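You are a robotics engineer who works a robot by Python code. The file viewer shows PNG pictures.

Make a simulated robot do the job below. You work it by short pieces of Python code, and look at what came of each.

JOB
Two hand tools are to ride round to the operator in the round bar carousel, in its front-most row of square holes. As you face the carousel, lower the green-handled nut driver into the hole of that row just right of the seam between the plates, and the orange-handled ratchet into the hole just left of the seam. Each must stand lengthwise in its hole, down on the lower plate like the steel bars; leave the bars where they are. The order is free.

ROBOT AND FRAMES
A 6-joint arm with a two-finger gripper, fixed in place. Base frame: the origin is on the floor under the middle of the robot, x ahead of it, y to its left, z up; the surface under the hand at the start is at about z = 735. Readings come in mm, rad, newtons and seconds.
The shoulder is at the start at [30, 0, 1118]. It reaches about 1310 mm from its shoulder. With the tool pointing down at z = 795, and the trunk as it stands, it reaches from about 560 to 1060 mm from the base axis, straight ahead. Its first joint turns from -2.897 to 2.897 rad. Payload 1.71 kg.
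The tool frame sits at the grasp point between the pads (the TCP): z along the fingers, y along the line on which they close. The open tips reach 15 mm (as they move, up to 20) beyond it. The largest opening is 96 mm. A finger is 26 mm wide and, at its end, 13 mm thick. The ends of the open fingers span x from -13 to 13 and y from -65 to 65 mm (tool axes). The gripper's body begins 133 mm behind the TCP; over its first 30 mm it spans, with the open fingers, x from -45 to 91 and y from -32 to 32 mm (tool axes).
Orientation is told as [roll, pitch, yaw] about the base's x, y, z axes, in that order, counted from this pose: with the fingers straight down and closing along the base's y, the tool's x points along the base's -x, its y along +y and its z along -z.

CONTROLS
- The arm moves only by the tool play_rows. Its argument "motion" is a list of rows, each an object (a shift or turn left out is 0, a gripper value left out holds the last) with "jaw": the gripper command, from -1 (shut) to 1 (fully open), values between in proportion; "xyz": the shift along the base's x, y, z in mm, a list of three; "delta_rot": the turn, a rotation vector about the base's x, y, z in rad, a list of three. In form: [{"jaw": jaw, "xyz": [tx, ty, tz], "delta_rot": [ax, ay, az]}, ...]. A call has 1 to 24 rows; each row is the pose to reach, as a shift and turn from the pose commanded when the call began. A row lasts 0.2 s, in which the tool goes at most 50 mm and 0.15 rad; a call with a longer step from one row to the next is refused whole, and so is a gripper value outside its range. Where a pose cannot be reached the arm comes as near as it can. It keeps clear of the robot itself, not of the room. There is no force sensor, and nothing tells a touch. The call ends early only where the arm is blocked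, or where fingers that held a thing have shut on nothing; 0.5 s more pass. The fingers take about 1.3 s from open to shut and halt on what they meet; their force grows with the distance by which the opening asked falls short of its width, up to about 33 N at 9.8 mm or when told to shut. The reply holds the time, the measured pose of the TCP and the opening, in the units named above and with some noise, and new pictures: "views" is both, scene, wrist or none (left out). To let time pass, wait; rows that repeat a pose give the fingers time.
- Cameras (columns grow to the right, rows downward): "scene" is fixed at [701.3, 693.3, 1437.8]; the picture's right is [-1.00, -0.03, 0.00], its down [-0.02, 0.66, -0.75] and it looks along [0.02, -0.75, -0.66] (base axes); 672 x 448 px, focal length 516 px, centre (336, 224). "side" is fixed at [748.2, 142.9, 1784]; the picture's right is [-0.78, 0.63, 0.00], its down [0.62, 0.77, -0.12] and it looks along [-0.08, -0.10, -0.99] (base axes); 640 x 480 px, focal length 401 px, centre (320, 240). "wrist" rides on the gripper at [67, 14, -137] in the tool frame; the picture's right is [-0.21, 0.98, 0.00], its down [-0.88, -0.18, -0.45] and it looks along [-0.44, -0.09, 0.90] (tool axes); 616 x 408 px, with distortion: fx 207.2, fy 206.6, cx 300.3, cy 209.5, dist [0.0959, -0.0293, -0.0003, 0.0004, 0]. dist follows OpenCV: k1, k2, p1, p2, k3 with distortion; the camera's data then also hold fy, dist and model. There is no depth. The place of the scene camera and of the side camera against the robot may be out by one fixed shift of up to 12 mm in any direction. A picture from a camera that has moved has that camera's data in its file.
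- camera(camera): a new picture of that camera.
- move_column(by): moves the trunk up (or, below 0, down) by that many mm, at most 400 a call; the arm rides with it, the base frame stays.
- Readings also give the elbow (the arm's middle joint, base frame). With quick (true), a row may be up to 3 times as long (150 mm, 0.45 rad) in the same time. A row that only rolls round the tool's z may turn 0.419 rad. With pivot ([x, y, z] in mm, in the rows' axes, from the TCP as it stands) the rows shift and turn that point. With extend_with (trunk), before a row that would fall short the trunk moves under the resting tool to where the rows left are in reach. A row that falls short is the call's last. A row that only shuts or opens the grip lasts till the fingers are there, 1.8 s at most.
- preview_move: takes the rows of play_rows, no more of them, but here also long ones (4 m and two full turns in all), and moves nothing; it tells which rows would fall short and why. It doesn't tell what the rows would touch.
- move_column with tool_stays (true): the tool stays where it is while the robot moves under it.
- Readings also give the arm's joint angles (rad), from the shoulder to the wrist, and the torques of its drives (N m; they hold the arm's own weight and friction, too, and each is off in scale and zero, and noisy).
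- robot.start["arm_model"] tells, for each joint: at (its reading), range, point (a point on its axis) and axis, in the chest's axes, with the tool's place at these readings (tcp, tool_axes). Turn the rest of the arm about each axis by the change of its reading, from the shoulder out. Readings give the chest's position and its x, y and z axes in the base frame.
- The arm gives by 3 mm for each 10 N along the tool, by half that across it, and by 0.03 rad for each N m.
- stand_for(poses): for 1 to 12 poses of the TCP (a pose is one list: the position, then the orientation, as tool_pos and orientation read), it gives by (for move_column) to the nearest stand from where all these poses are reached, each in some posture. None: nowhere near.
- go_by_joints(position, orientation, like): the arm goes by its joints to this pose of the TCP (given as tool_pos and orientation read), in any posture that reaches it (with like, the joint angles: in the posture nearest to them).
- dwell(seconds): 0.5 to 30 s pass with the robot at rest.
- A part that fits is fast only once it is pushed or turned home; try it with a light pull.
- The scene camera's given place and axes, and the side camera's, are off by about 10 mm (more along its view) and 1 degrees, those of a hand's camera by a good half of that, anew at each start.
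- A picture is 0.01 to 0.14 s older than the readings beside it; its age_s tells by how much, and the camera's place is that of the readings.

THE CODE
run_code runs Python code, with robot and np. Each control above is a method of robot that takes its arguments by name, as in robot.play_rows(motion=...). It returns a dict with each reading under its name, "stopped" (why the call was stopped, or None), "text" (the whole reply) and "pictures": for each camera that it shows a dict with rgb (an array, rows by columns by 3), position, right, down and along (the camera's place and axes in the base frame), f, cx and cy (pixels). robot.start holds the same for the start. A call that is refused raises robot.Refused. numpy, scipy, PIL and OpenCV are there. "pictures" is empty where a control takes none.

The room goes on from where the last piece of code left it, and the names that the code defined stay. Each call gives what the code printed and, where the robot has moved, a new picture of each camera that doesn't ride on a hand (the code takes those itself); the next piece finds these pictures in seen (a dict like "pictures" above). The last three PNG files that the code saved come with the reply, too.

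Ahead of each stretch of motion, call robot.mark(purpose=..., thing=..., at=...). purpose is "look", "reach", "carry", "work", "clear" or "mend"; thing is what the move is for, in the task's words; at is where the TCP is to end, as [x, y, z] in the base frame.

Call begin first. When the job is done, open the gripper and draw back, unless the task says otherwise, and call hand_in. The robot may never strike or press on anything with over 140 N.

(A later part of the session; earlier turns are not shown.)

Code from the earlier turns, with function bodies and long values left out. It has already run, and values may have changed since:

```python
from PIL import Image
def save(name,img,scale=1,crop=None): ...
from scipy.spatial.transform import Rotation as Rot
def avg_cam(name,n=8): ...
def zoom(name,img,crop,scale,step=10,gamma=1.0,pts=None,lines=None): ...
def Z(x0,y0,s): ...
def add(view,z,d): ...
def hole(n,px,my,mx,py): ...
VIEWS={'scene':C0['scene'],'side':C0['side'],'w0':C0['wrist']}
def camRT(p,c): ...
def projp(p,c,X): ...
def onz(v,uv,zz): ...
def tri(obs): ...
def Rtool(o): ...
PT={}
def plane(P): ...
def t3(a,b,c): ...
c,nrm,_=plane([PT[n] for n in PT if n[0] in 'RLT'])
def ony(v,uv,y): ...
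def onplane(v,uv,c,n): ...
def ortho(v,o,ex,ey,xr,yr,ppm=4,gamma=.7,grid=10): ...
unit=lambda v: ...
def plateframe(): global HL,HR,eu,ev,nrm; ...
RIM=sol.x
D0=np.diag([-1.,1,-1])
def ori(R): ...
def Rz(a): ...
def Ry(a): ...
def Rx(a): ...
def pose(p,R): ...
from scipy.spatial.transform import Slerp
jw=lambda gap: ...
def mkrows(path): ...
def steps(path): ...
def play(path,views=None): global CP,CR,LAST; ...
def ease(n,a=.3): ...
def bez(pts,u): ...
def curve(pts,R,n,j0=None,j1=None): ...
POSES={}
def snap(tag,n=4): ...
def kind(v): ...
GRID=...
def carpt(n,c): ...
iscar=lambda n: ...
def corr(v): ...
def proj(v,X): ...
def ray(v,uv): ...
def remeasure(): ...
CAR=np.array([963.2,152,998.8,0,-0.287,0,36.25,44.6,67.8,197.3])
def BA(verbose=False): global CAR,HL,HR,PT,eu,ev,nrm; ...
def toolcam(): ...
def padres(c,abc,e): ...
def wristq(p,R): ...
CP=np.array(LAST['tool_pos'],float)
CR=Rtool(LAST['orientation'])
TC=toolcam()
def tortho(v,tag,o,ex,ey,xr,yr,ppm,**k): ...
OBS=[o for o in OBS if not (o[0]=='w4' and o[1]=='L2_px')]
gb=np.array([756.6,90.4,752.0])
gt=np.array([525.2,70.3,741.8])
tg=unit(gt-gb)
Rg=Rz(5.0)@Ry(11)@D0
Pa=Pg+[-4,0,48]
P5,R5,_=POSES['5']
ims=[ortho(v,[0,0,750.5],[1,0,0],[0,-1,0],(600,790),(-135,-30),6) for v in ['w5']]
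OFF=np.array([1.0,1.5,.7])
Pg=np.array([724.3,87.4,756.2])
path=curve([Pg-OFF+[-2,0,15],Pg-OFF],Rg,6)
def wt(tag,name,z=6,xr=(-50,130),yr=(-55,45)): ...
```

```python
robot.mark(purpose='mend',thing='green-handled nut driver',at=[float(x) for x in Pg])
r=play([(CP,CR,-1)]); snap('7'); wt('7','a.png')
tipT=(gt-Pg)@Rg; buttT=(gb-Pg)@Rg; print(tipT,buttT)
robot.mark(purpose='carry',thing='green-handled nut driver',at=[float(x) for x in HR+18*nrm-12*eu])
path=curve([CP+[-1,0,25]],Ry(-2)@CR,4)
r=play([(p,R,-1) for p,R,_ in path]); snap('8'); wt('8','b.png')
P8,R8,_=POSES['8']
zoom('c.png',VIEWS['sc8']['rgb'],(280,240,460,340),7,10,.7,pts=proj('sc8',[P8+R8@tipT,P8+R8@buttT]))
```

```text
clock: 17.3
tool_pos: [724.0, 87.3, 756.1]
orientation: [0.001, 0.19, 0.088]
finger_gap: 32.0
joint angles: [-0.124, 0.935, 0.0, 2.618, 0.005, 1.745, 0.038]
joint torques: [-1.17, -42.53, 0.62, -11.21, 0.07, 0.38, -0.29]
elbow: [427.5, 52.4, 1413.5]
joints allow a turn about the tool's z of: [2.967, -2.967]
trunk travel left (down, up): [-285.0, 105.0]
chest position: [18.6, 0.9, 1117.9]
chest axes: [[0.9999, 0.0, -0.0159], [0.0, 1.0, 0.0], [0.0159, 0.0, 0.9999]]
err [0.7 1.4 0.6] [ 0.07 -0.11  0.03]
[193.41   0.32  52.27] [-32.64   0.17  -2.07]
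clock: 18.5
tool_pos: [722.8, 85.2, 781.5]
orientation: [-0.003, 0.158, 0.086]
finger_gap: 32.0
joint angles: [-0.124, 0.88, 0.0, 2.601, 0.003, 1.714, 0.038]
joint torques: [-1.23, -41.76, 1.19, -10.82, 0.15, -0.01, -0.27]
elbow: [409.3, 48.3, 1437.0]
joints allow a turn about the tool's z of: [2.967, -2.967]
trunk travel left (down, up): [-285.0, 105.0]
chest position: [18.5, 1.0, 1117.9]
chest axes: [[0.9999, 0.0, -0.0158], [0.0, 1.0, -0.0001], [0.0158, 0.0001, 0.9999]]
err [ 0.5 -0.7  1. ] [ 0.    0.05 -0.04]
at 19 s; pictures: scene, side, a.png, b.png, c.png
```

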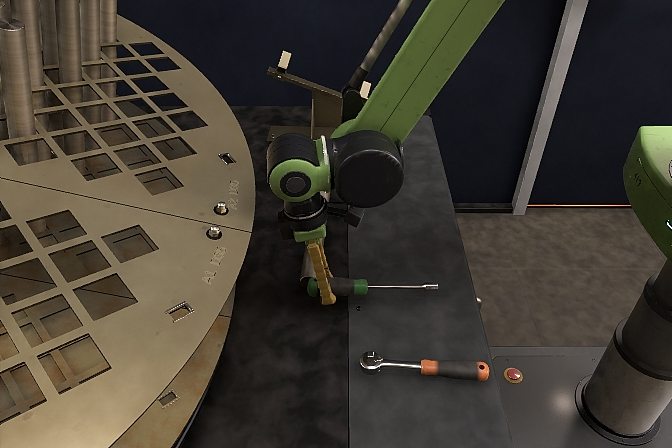

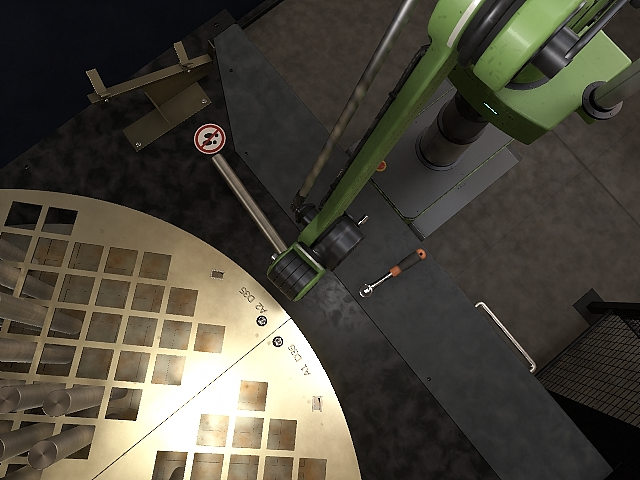

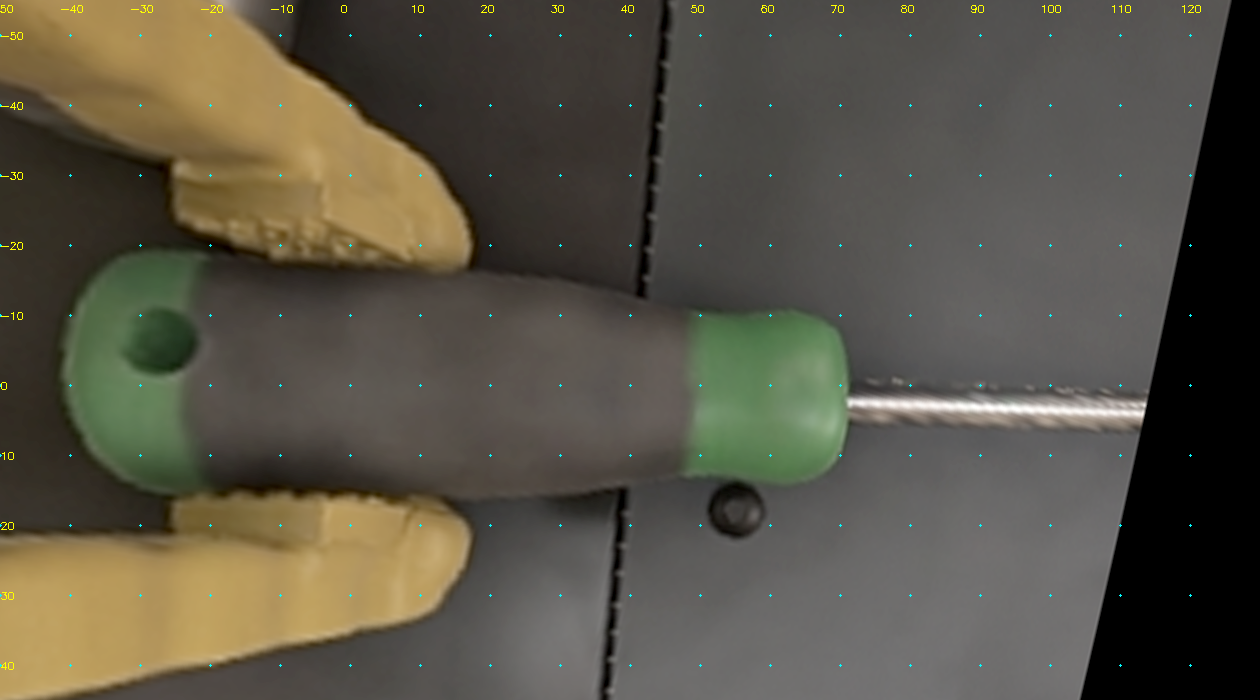

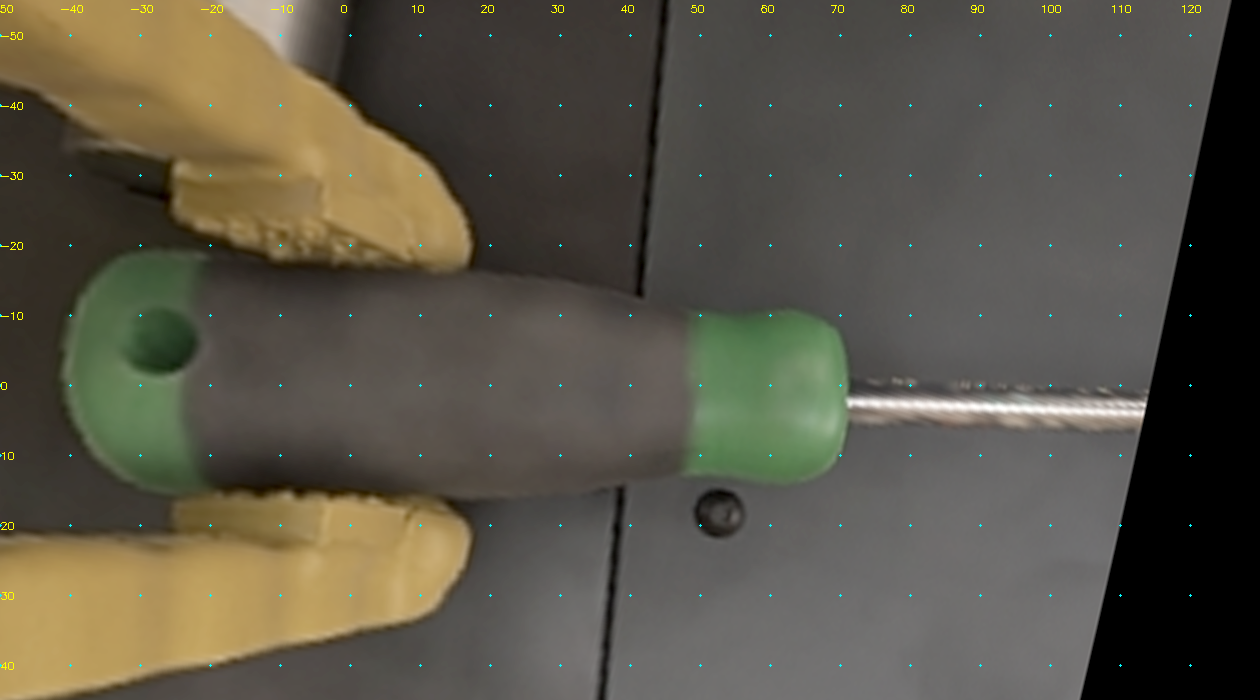

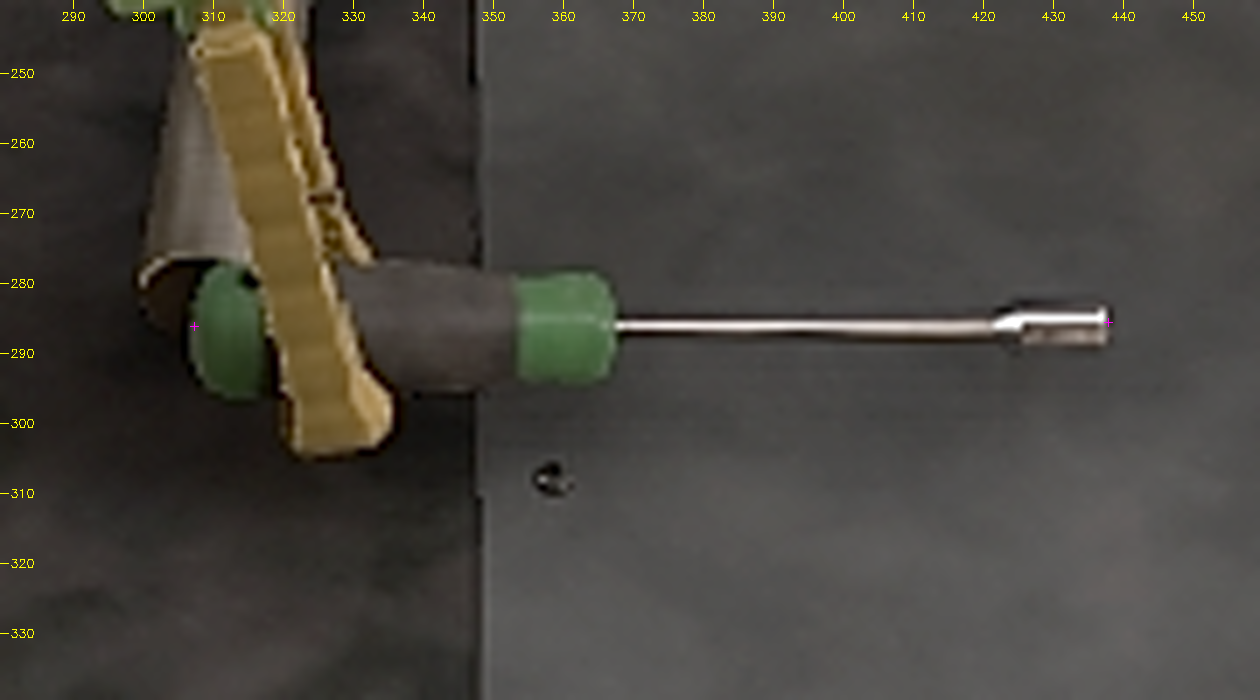

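```python
tipT=np.array([193.4,2.5,52.3]); buttT=np.array([-32.6,-1.4,-2.1])
OFF=np.array([.8,.8,.8])
Rin=Ry(-1.8)@Rz(14)@Ry(-90)@D0
tw=Rin@unit(tipT-buttT)
want=unit(-nrm-np.tan(np.radians(1.0))*eu)
Rin=Rot.align_vectors([want],[tw])[0].as_matrix()@Rin
Ppre=HR-4*eu+28*nrm-Rin@tipT; print(Ppre,Rin[:,2],'closing line vs plate',Rin[:,1]@nrm)
sl=Slerp([0,1],Rot.from_matrix([CR,Rin]))
path=[]
for u in ease(24,.25):
    p=bez([CP,(716,85,930),(700,76,1245),Ppre-OFF],u); R=sl(min(1,np.sin(u*np.pi/2)*.45+.55*u)).as_matrix(); path.append((p,R,-1))
for p,R,_ in path[1::2]: print(p,p+R@tipT,wristq(p,R))
pv=robot.preview_move(motion=mkrows(path))['text']; print([a.max() for a in steps(path)],pv)
tips=np.array([p+R@tipT for p,R,_ in path]); hh=(tips-HR)@nrm; uu=(tips-HR)@eu
print(np.c_[uu,hh][12:])
if pv.startswith('every') and np.all((hh>20)|(uu<-170)):
    robot.mark(purpose='carry',thing='green-handled nut driver',at=[float(x) for x in HR+16*nrm-13*eu])
    r=play(path); snap('9'); wt('9','a.png')
    save('b.png',VIEWS['w9']['rgb'],2)
    P9,R9,_=POSES['9']
    zoom('c.png',VIEWS['sc9']['rgb'],(80,0,300,220),5,20,.8,pts=proj('sc9',[P9+R9@tipT,HR]))
```

```text
[ 894.84   81.24 1216.92] [0.97 0.23 0.02] closing line vs plate -0.01262094829147384
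[721.94  85.84 788.97] [524.37  70.25 759.49] [ 723.42 1039.27    0.12   96.67]
[720.83  85.58 816.24] [528.49  68.29 762.83] [ 691.55 1068.23    0.1    89.67]
[719.36  84.87 866.68] [541.9   65.75 775.64] [ 639.51 1113.27    0.29   78.1 ]
[719.51  83.74 932.48] [568.59  64.08 802.16] [ 583.28 1160.03    1.02   64.57]
[ 723.47   82.44 1000.05] [605.84  63.93 838.91] [ 538.92 1197.53    2.62   51.67]
[ 733.04   81.17 1065.2 ] [652.15  65.16 882.6 ] [ 510.45 1225.26    5.72   39.67]
[ 750.03   80.09 1123.75] [706.18  67.52 928.65] [ 500.3  1242.99   11.51   28.87]
[ 776.25   79.39 1171.5 ] [767.15  70.71 971.54] [ 509.47 1250.13   22.51   19.74]
[ 813.5    79.24 1204.26] [ 835.1    74.51 1005.12] [ 537.98 1245.3    44.17   13.12]
[ 854.29   79.66 1217.08] [ 897.65   78.02 1021.48] [ 576.19 1230.48   73.32   10.67]
[ 883.47   80.2  1217.37] [ 938.13   80.26 1024.61] [ 605.29 1216.08   91.57   10.76]
[ 894.04   80.44 1216.12] [ 952.17   81.03 1024.38] [ 616.   1210.27   96.99   10.99]
[np.float64(33.85961692795484), np.float64(0.11980882046821102)] every row is in reach
[[-301.14   -9.85]
 [-267.9     4.42]
 [-233.24   17.45]
 [-197.37   28.52]
 [-160.5    36.88]
 [-122.75   41.74]
 [ -87.46   42.46]
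 [ -58.13   39.93]
 [ -35.04   35.81]
 [ -18.4    31.61]
 [  -8.35   28.56]
 [  -4.99   27.46]]
clock: 23.6
tool_pos: [896.4, 80.3, 1215.4]
orientation: [-1.788, -1.49, 2.012]
finger_gap: 32.0
joint angles: [-0.044, 0.421, 0.0, 2.442, 1.752, 0.182, -1.833]
joint torques: [-1.32, -30.19, 0.92, -15.78, 0.35, 0.1, -0.26]
elbow: [232.8, 4.0, 1576.4]
joints allow a turn about the tool's z of: [4.712, -1.222]
trunk travel left (down, up): [-285.0, 105.0]
chest position: [18.5, 0.8, 1117.9]
chest axes: [[0.9999, 0.0, -0.0157], [0.0, 1.0, 0.0001], [0.0157, -0.0001, 0.9999]]
err [ 2.36 -0.14 -0.72] [-0.14  0.31 -0.15]
at 24 s; pictures: scene, side, a.png, b.png, c.png
```

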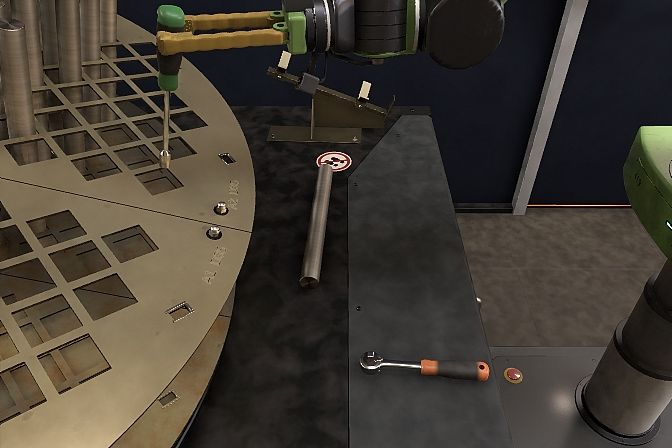

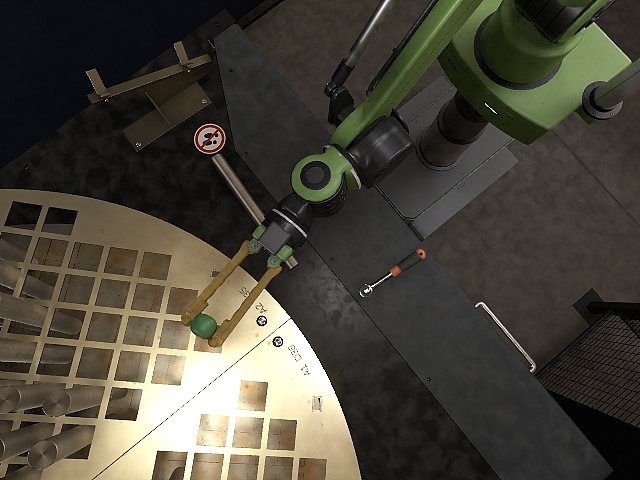

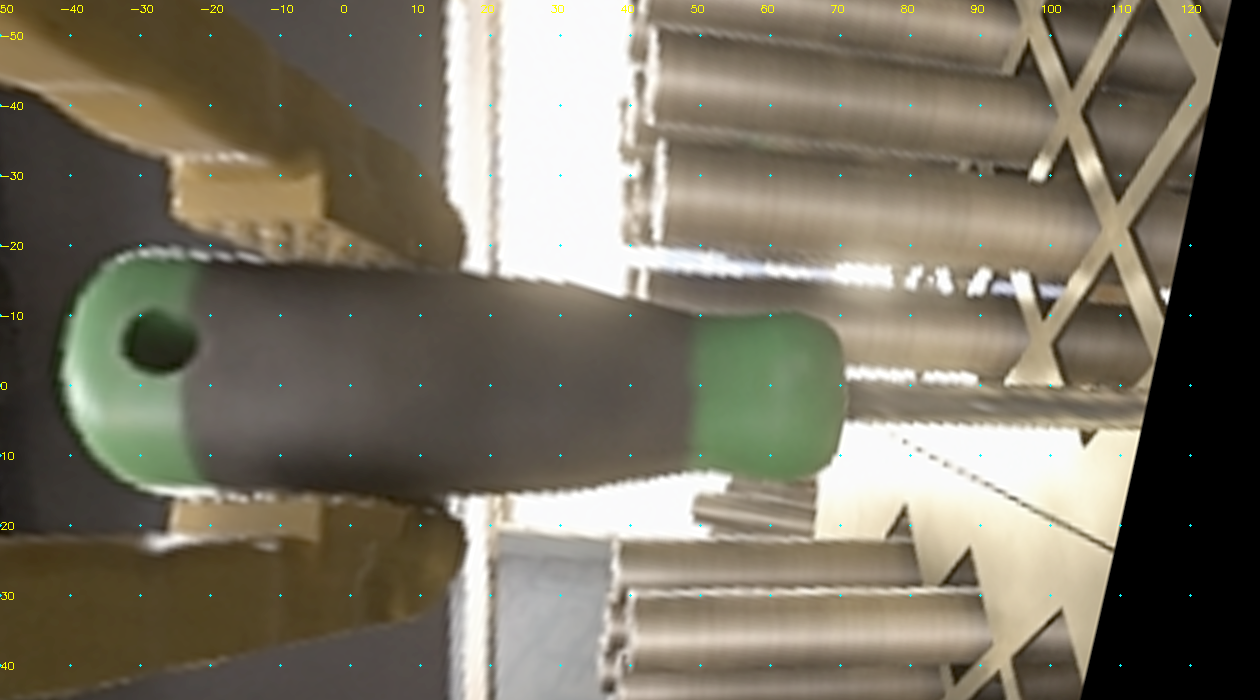

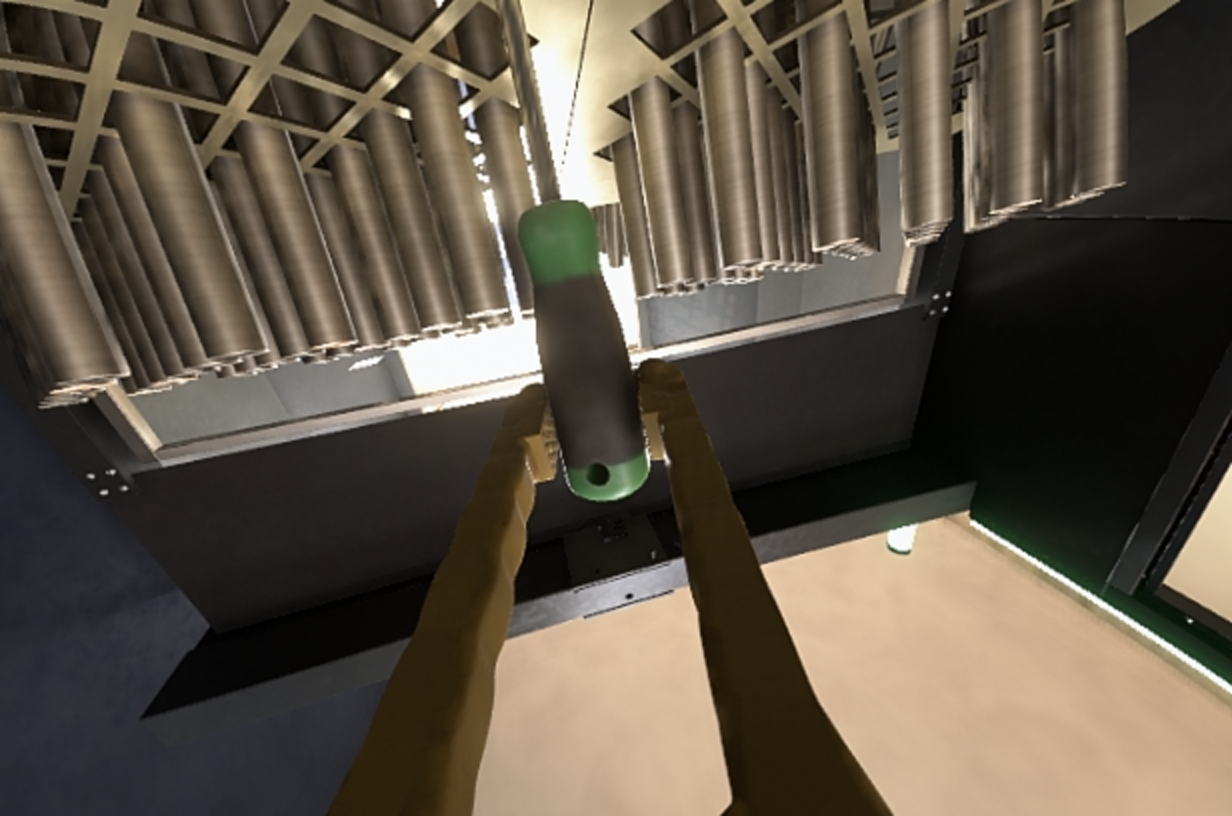

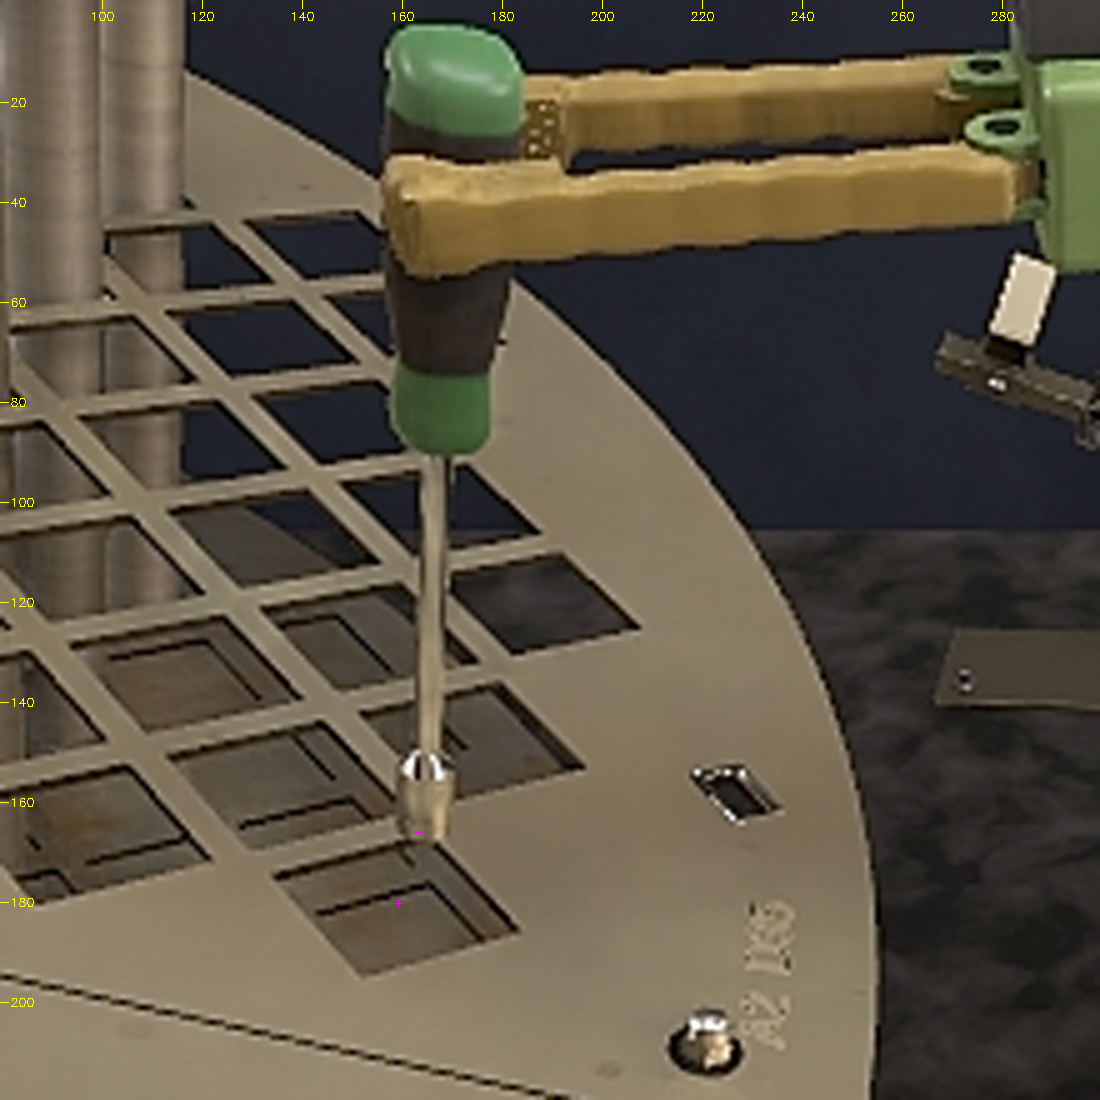

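```python
pts=[P9+R9@np.array(q) for q in [buttT,tipT,(0,16,19.5),(0,-16,19.5),(8.7,33,19.5),(-8.7,33,19.5),(-8.7,-33,19.5),(-8.5,17.5,-20),(-8.5,-17.5,-20)]]
zoom('a.png',VIEWS['si9']['rgb'],(170,210,310,360),7,10,.9,pts=proj('si9',pts))
zoom('b.png',VIEWS['sc9']['rgb'],(150,0,330,100),7,10,.8,pts=proj('sc9',pts))
print((VIEWS['w9']['position']-P9)@R9)
lines=[]
for sg in (-1,1):
  for i in range(0,9):
    for j in range(i%2,9,2):
        GRID['Q']=(i,j,sg); Q=[carpt('Q_'+k,CAR) for k in ['px','py','mx','my','px']]
        Rc,tc=camRT(VIEWS['w9'],corr('w9')); qq=(np.array(Q)-tc)@Rc
        if np.all(np.hypot(qq[:,0],qq[:,1])/qq[:,2]<1.7) and np.all(qq[:,2]>0): lines.append(proj('w9',Q))
zoom('c.png',VIEWS['w9']['rgb'],(40,0,440,120),3,20,.9,pts=np.vstack(lines))
```

```text
[  67.02   15.57 -136.22]
at 24 s; pictures: a.png, b.png, c.png
```

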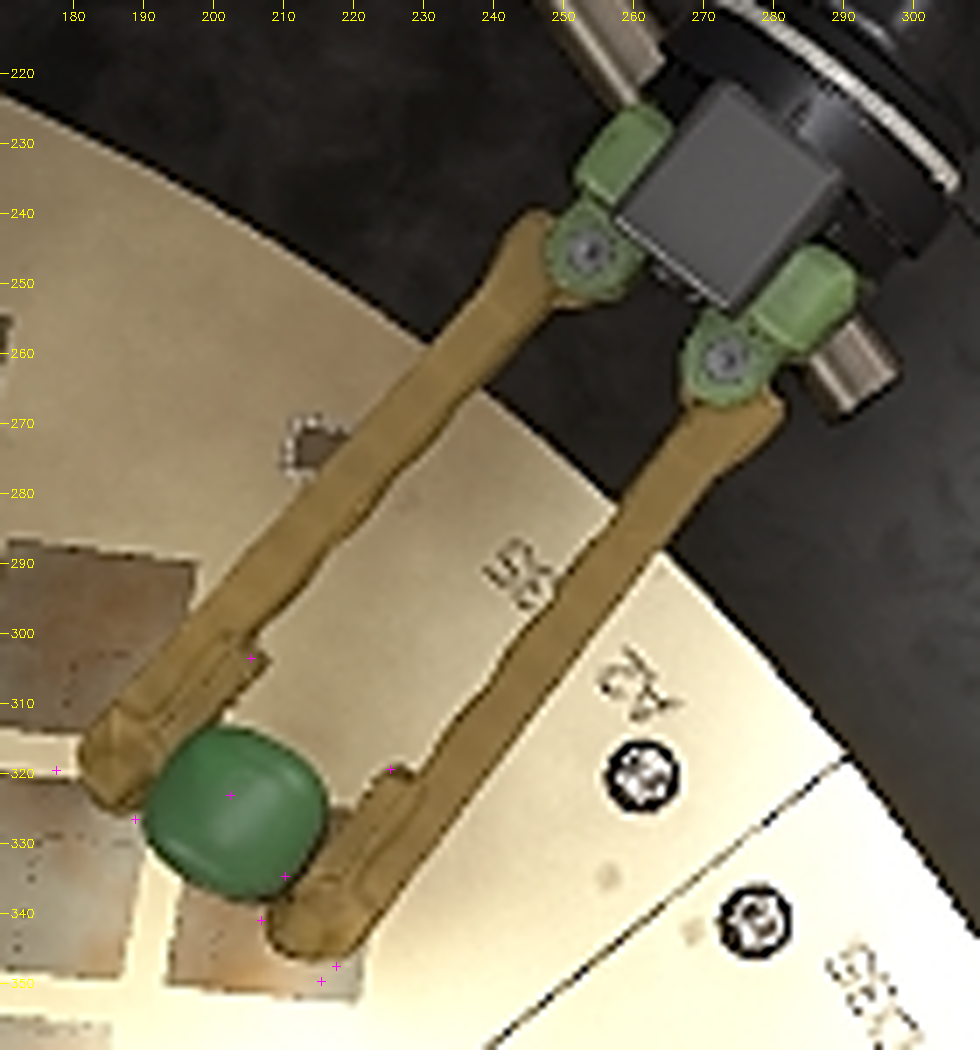

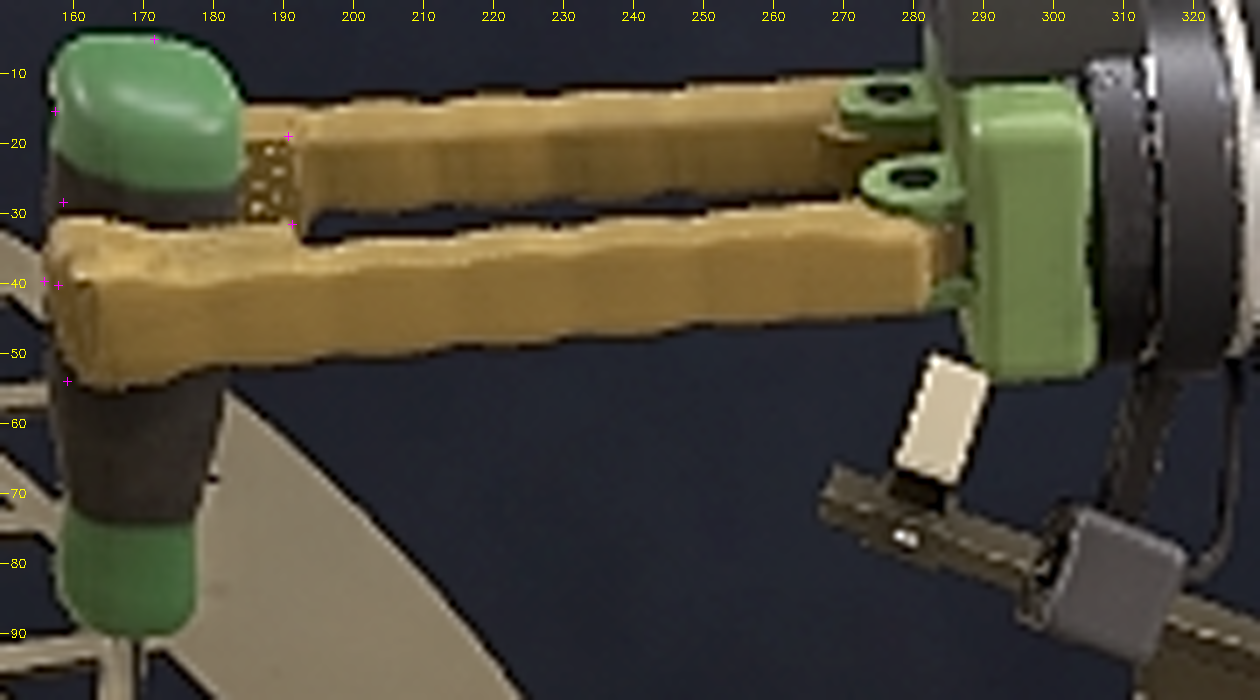

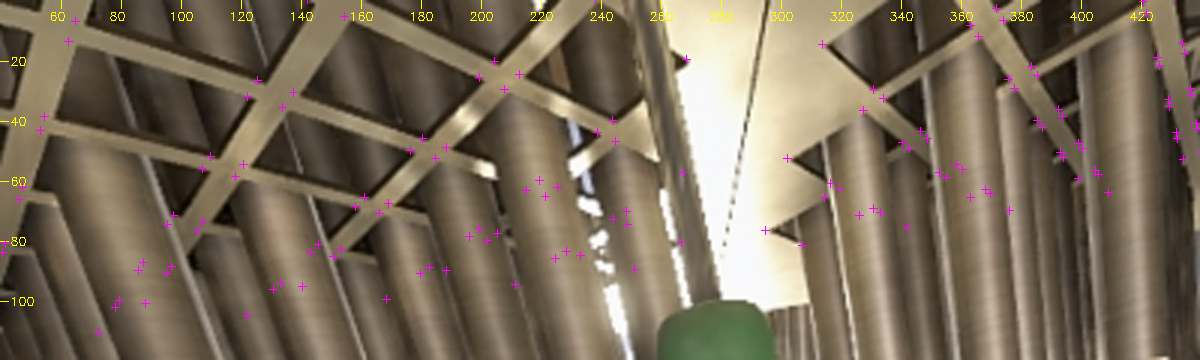

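```python
OFF=np.array([1.3,.6,-.2])
ax=Rin@unit(tipT-buttT); b0=Rin@buttT
h=16.0
cross=b0+ax*((-h-b0@nrm)/(ax@nrm))   # where the axis meets the plate, from the TCP
Pin=HR-6*eu-cross; print(Pin,[(Pin+Rin@tipT-HR)@e for e in (eu,ev,nrm)])
path=[(p,R,-1) for p,R,_ in curve([Pin-OFF],Rin,15)]
cc=HR+RIM[0]*eu+67.6*ev
for q in [(80,28,-134),(80,0,-134),(54,28,-148),(30,32,-130),(30,-32,-130)]:
    X=Pin+Rin@np.array(q); d=X-cc; print(q,'beyond rim',np.hypot(d@eu,d@ev)-RIM[2],'h',d@nrm)
pv=robot.preview_move(motion=mkrows(path))['text']; print([a.max() for a in steps(path)],pv)
robot.mark(purpose='carry',thing='green-handled nut driver',at=[float(x) for x in Pin])
r=play(path); snap('10')
save('a.png',VIEWS['w10']['rgb'],2)
zoom('b.png',VIEWS['sc10']['rgb'],(110,120,320,260),6,20,.8)
zoom('c.png',VIEWS['si10']['rgb'],(170,260,300,380),8,10,1)
```

```text
[ 949.26   81.36 1011.6 ] [np.float64(-9.21784878054904), np.float64(6.0485256195018585e-15), np.float64(-184.35043317124055)]
(80, 28, -134) beyond rim 19.79753683529566 h -28.236556198064836
(80, 0, -134) beyond rim 16.864235178259946 h -27.883169645903575
(54, 28, -148) beyond rim 26.829038512592547 h 0.4389873691855233
(30, 32, -130) beyond rim 4.140328148831941 h 19.11348919086387
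(30, -32, -130) beyond rim -1.4283540946100857 h 19.921229881518162
[np.float64(20.125727233119317), np.float64(3.258288499941348e-16)] every row is in reach
clock: 27.0
tool_pos: [948.1, 82.1, 1009.7]
orientation: [-1.79, -1.49, 2.014]
finger_gap: 32.0
joint angles: [-0.04, 0.862, 0.0, 2.747, 1.751, 0.185, -1.829]
joint torques: [-0.57, -39.31, 0.7, -9.88, -0.06, -0.1, -0.17]
elbow: [408.1, 15.0, 1445.2]
joints allow a turn about the tool's z of: [4.712, -1.222]
trunk travel left (down, up): [-285.0, 105.0]
chest position: [18.6, 1.0, 1118.0]
chest axes: [[0.9999, 0.0, -0.0158], [0.0, 1.0, -0.0001], [0.0158, 0.0001, 0.9999]]
err [ 0.14  1.34 -2.1 ] [-0.14  0.3  -0.15]
at 27 s; pictures: scene, side, a.png, b.png, c.png
```

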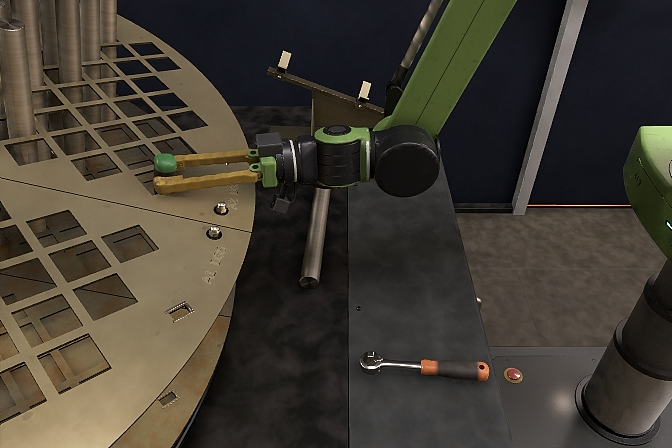

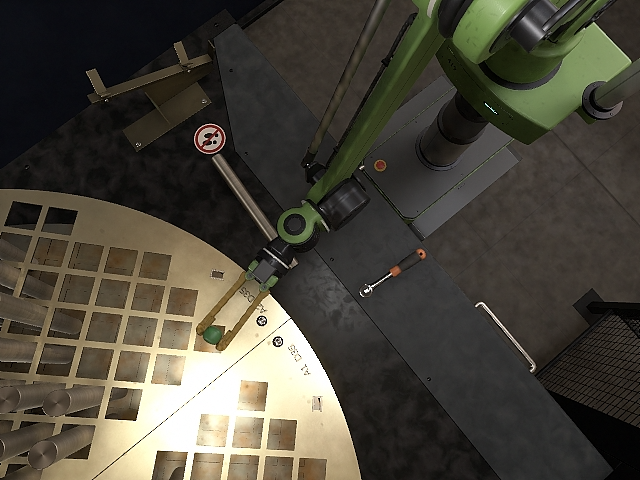

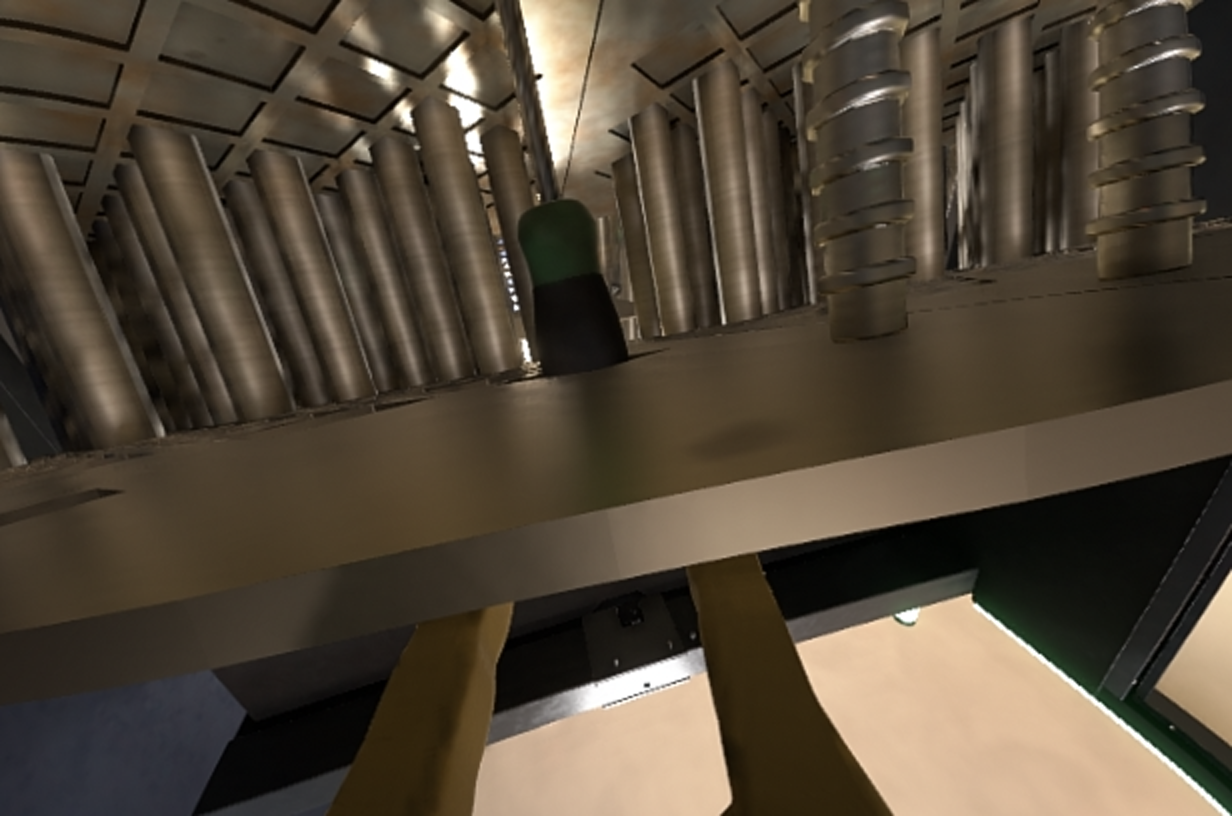

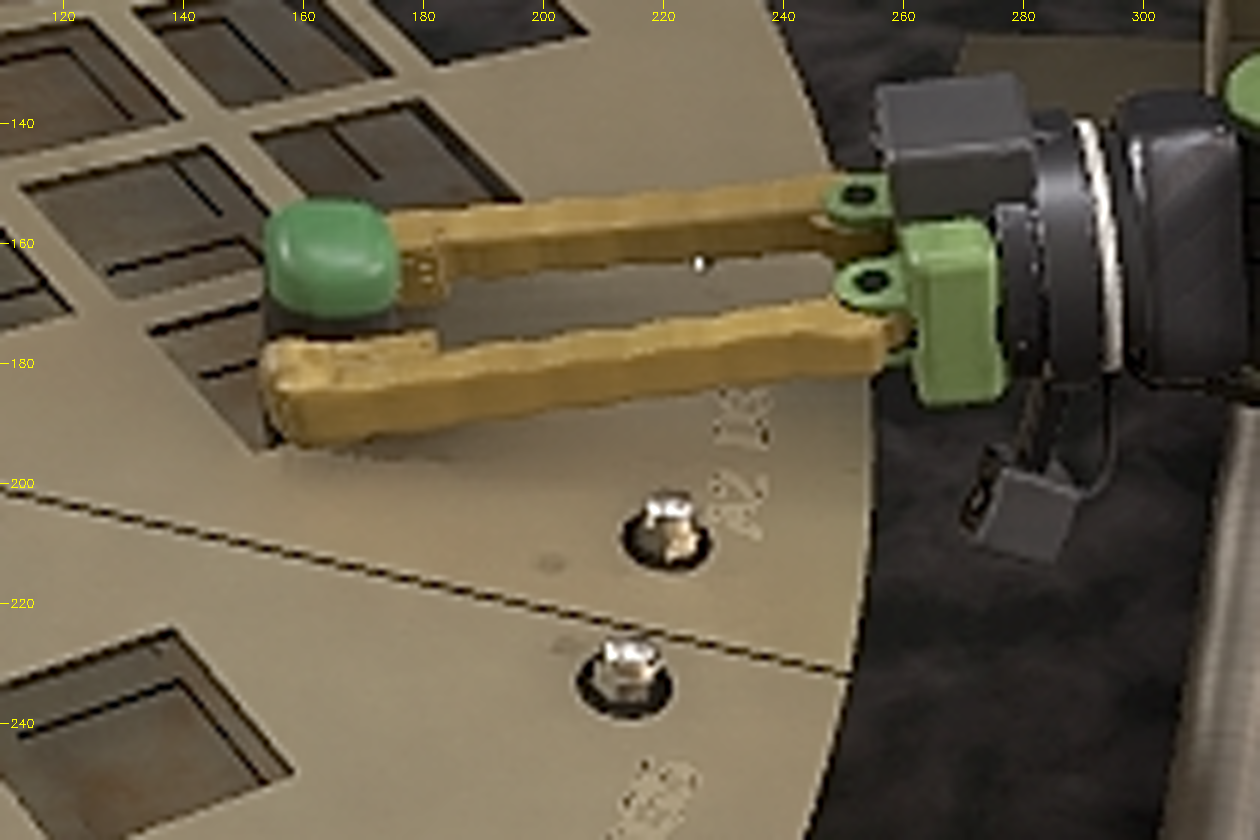

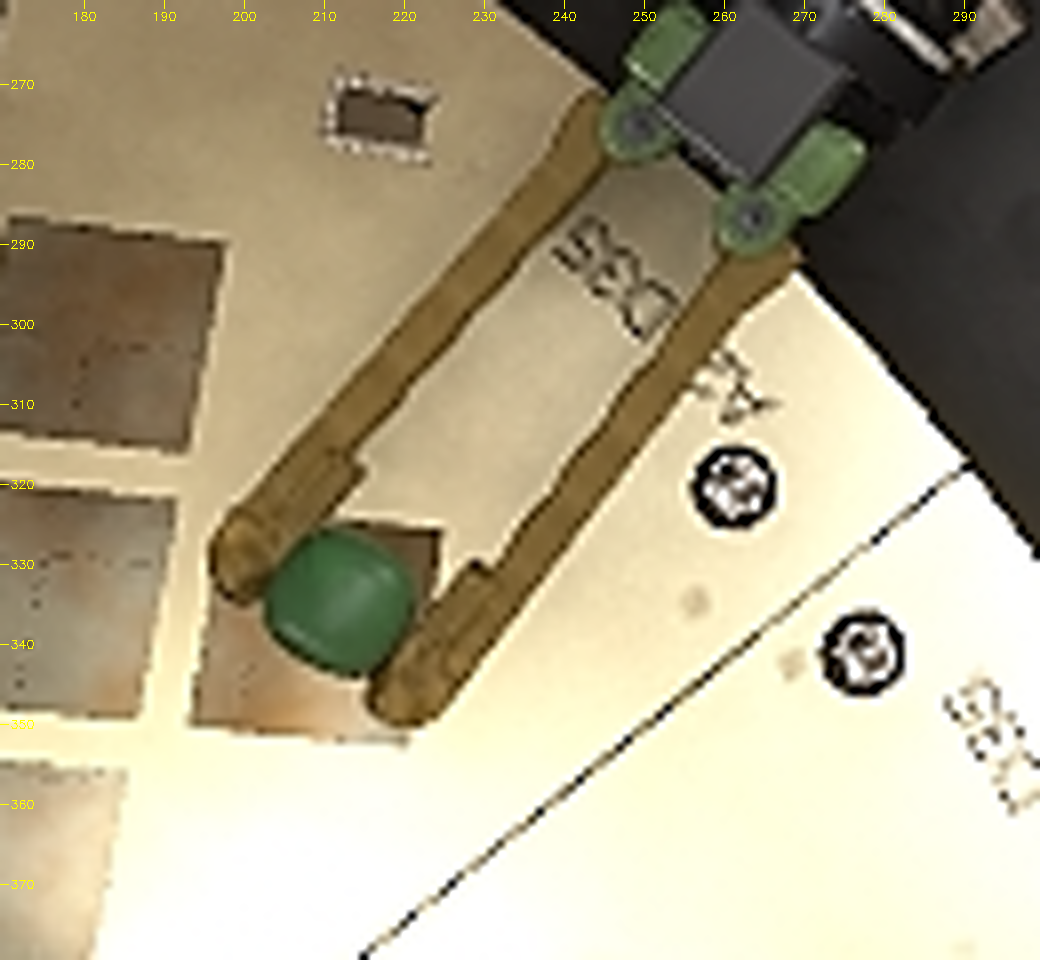

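```python
robot.mark(purpose='clear',thing='green-handled nut driver',at=[float(x) for x in Pin])
r=play([(CP,CR,jw(35)),(CP,CR,jw(40)),(CP,CR,jw(50))]); snap('11')
save('a.png',VIEWS['w11']['rgb'],2)
zoom('b.png',VIEWS['sc11']['rgb'],(110,120,320,260),6,20,.8)
zoom('c.png',VIEWS['si11']['rgb'],(170,260,300,380),8,10,1)
```

```text
clock: 28.6
tool_pos: [946.3, 81.0, 1011.6]
orientation: [-1.848, -1.494, 2.07]
finger_gap: 49.0
joint angles: [-0.038, 0.862, 0.0, 2.747, 1.763, 0.188, -1.838]
joint torques: [-3.23, -37.98, 1.25, -9.29, -0.15, 0.2, -0.34]
elbow: [408.1, 15.0, 1445.2]
joints allow a turn about the tool's z of: [4.712, -1.222]
trunk travel left (down, up): [-285.0, 105.0]
chest position: [18.2, 0.7, 1117.9]
chest axes: [[0.9999, 0.0, -0.0155], [0.0, 1.0, 0.0002], [0.0155, -0.0002, 0.9999]]
err [-1.66  0.24 -0.2 ] [ 0.18  0.17 -0.25]
at 29 s; pictures: scene, side, a.png, b.png, c.png
```

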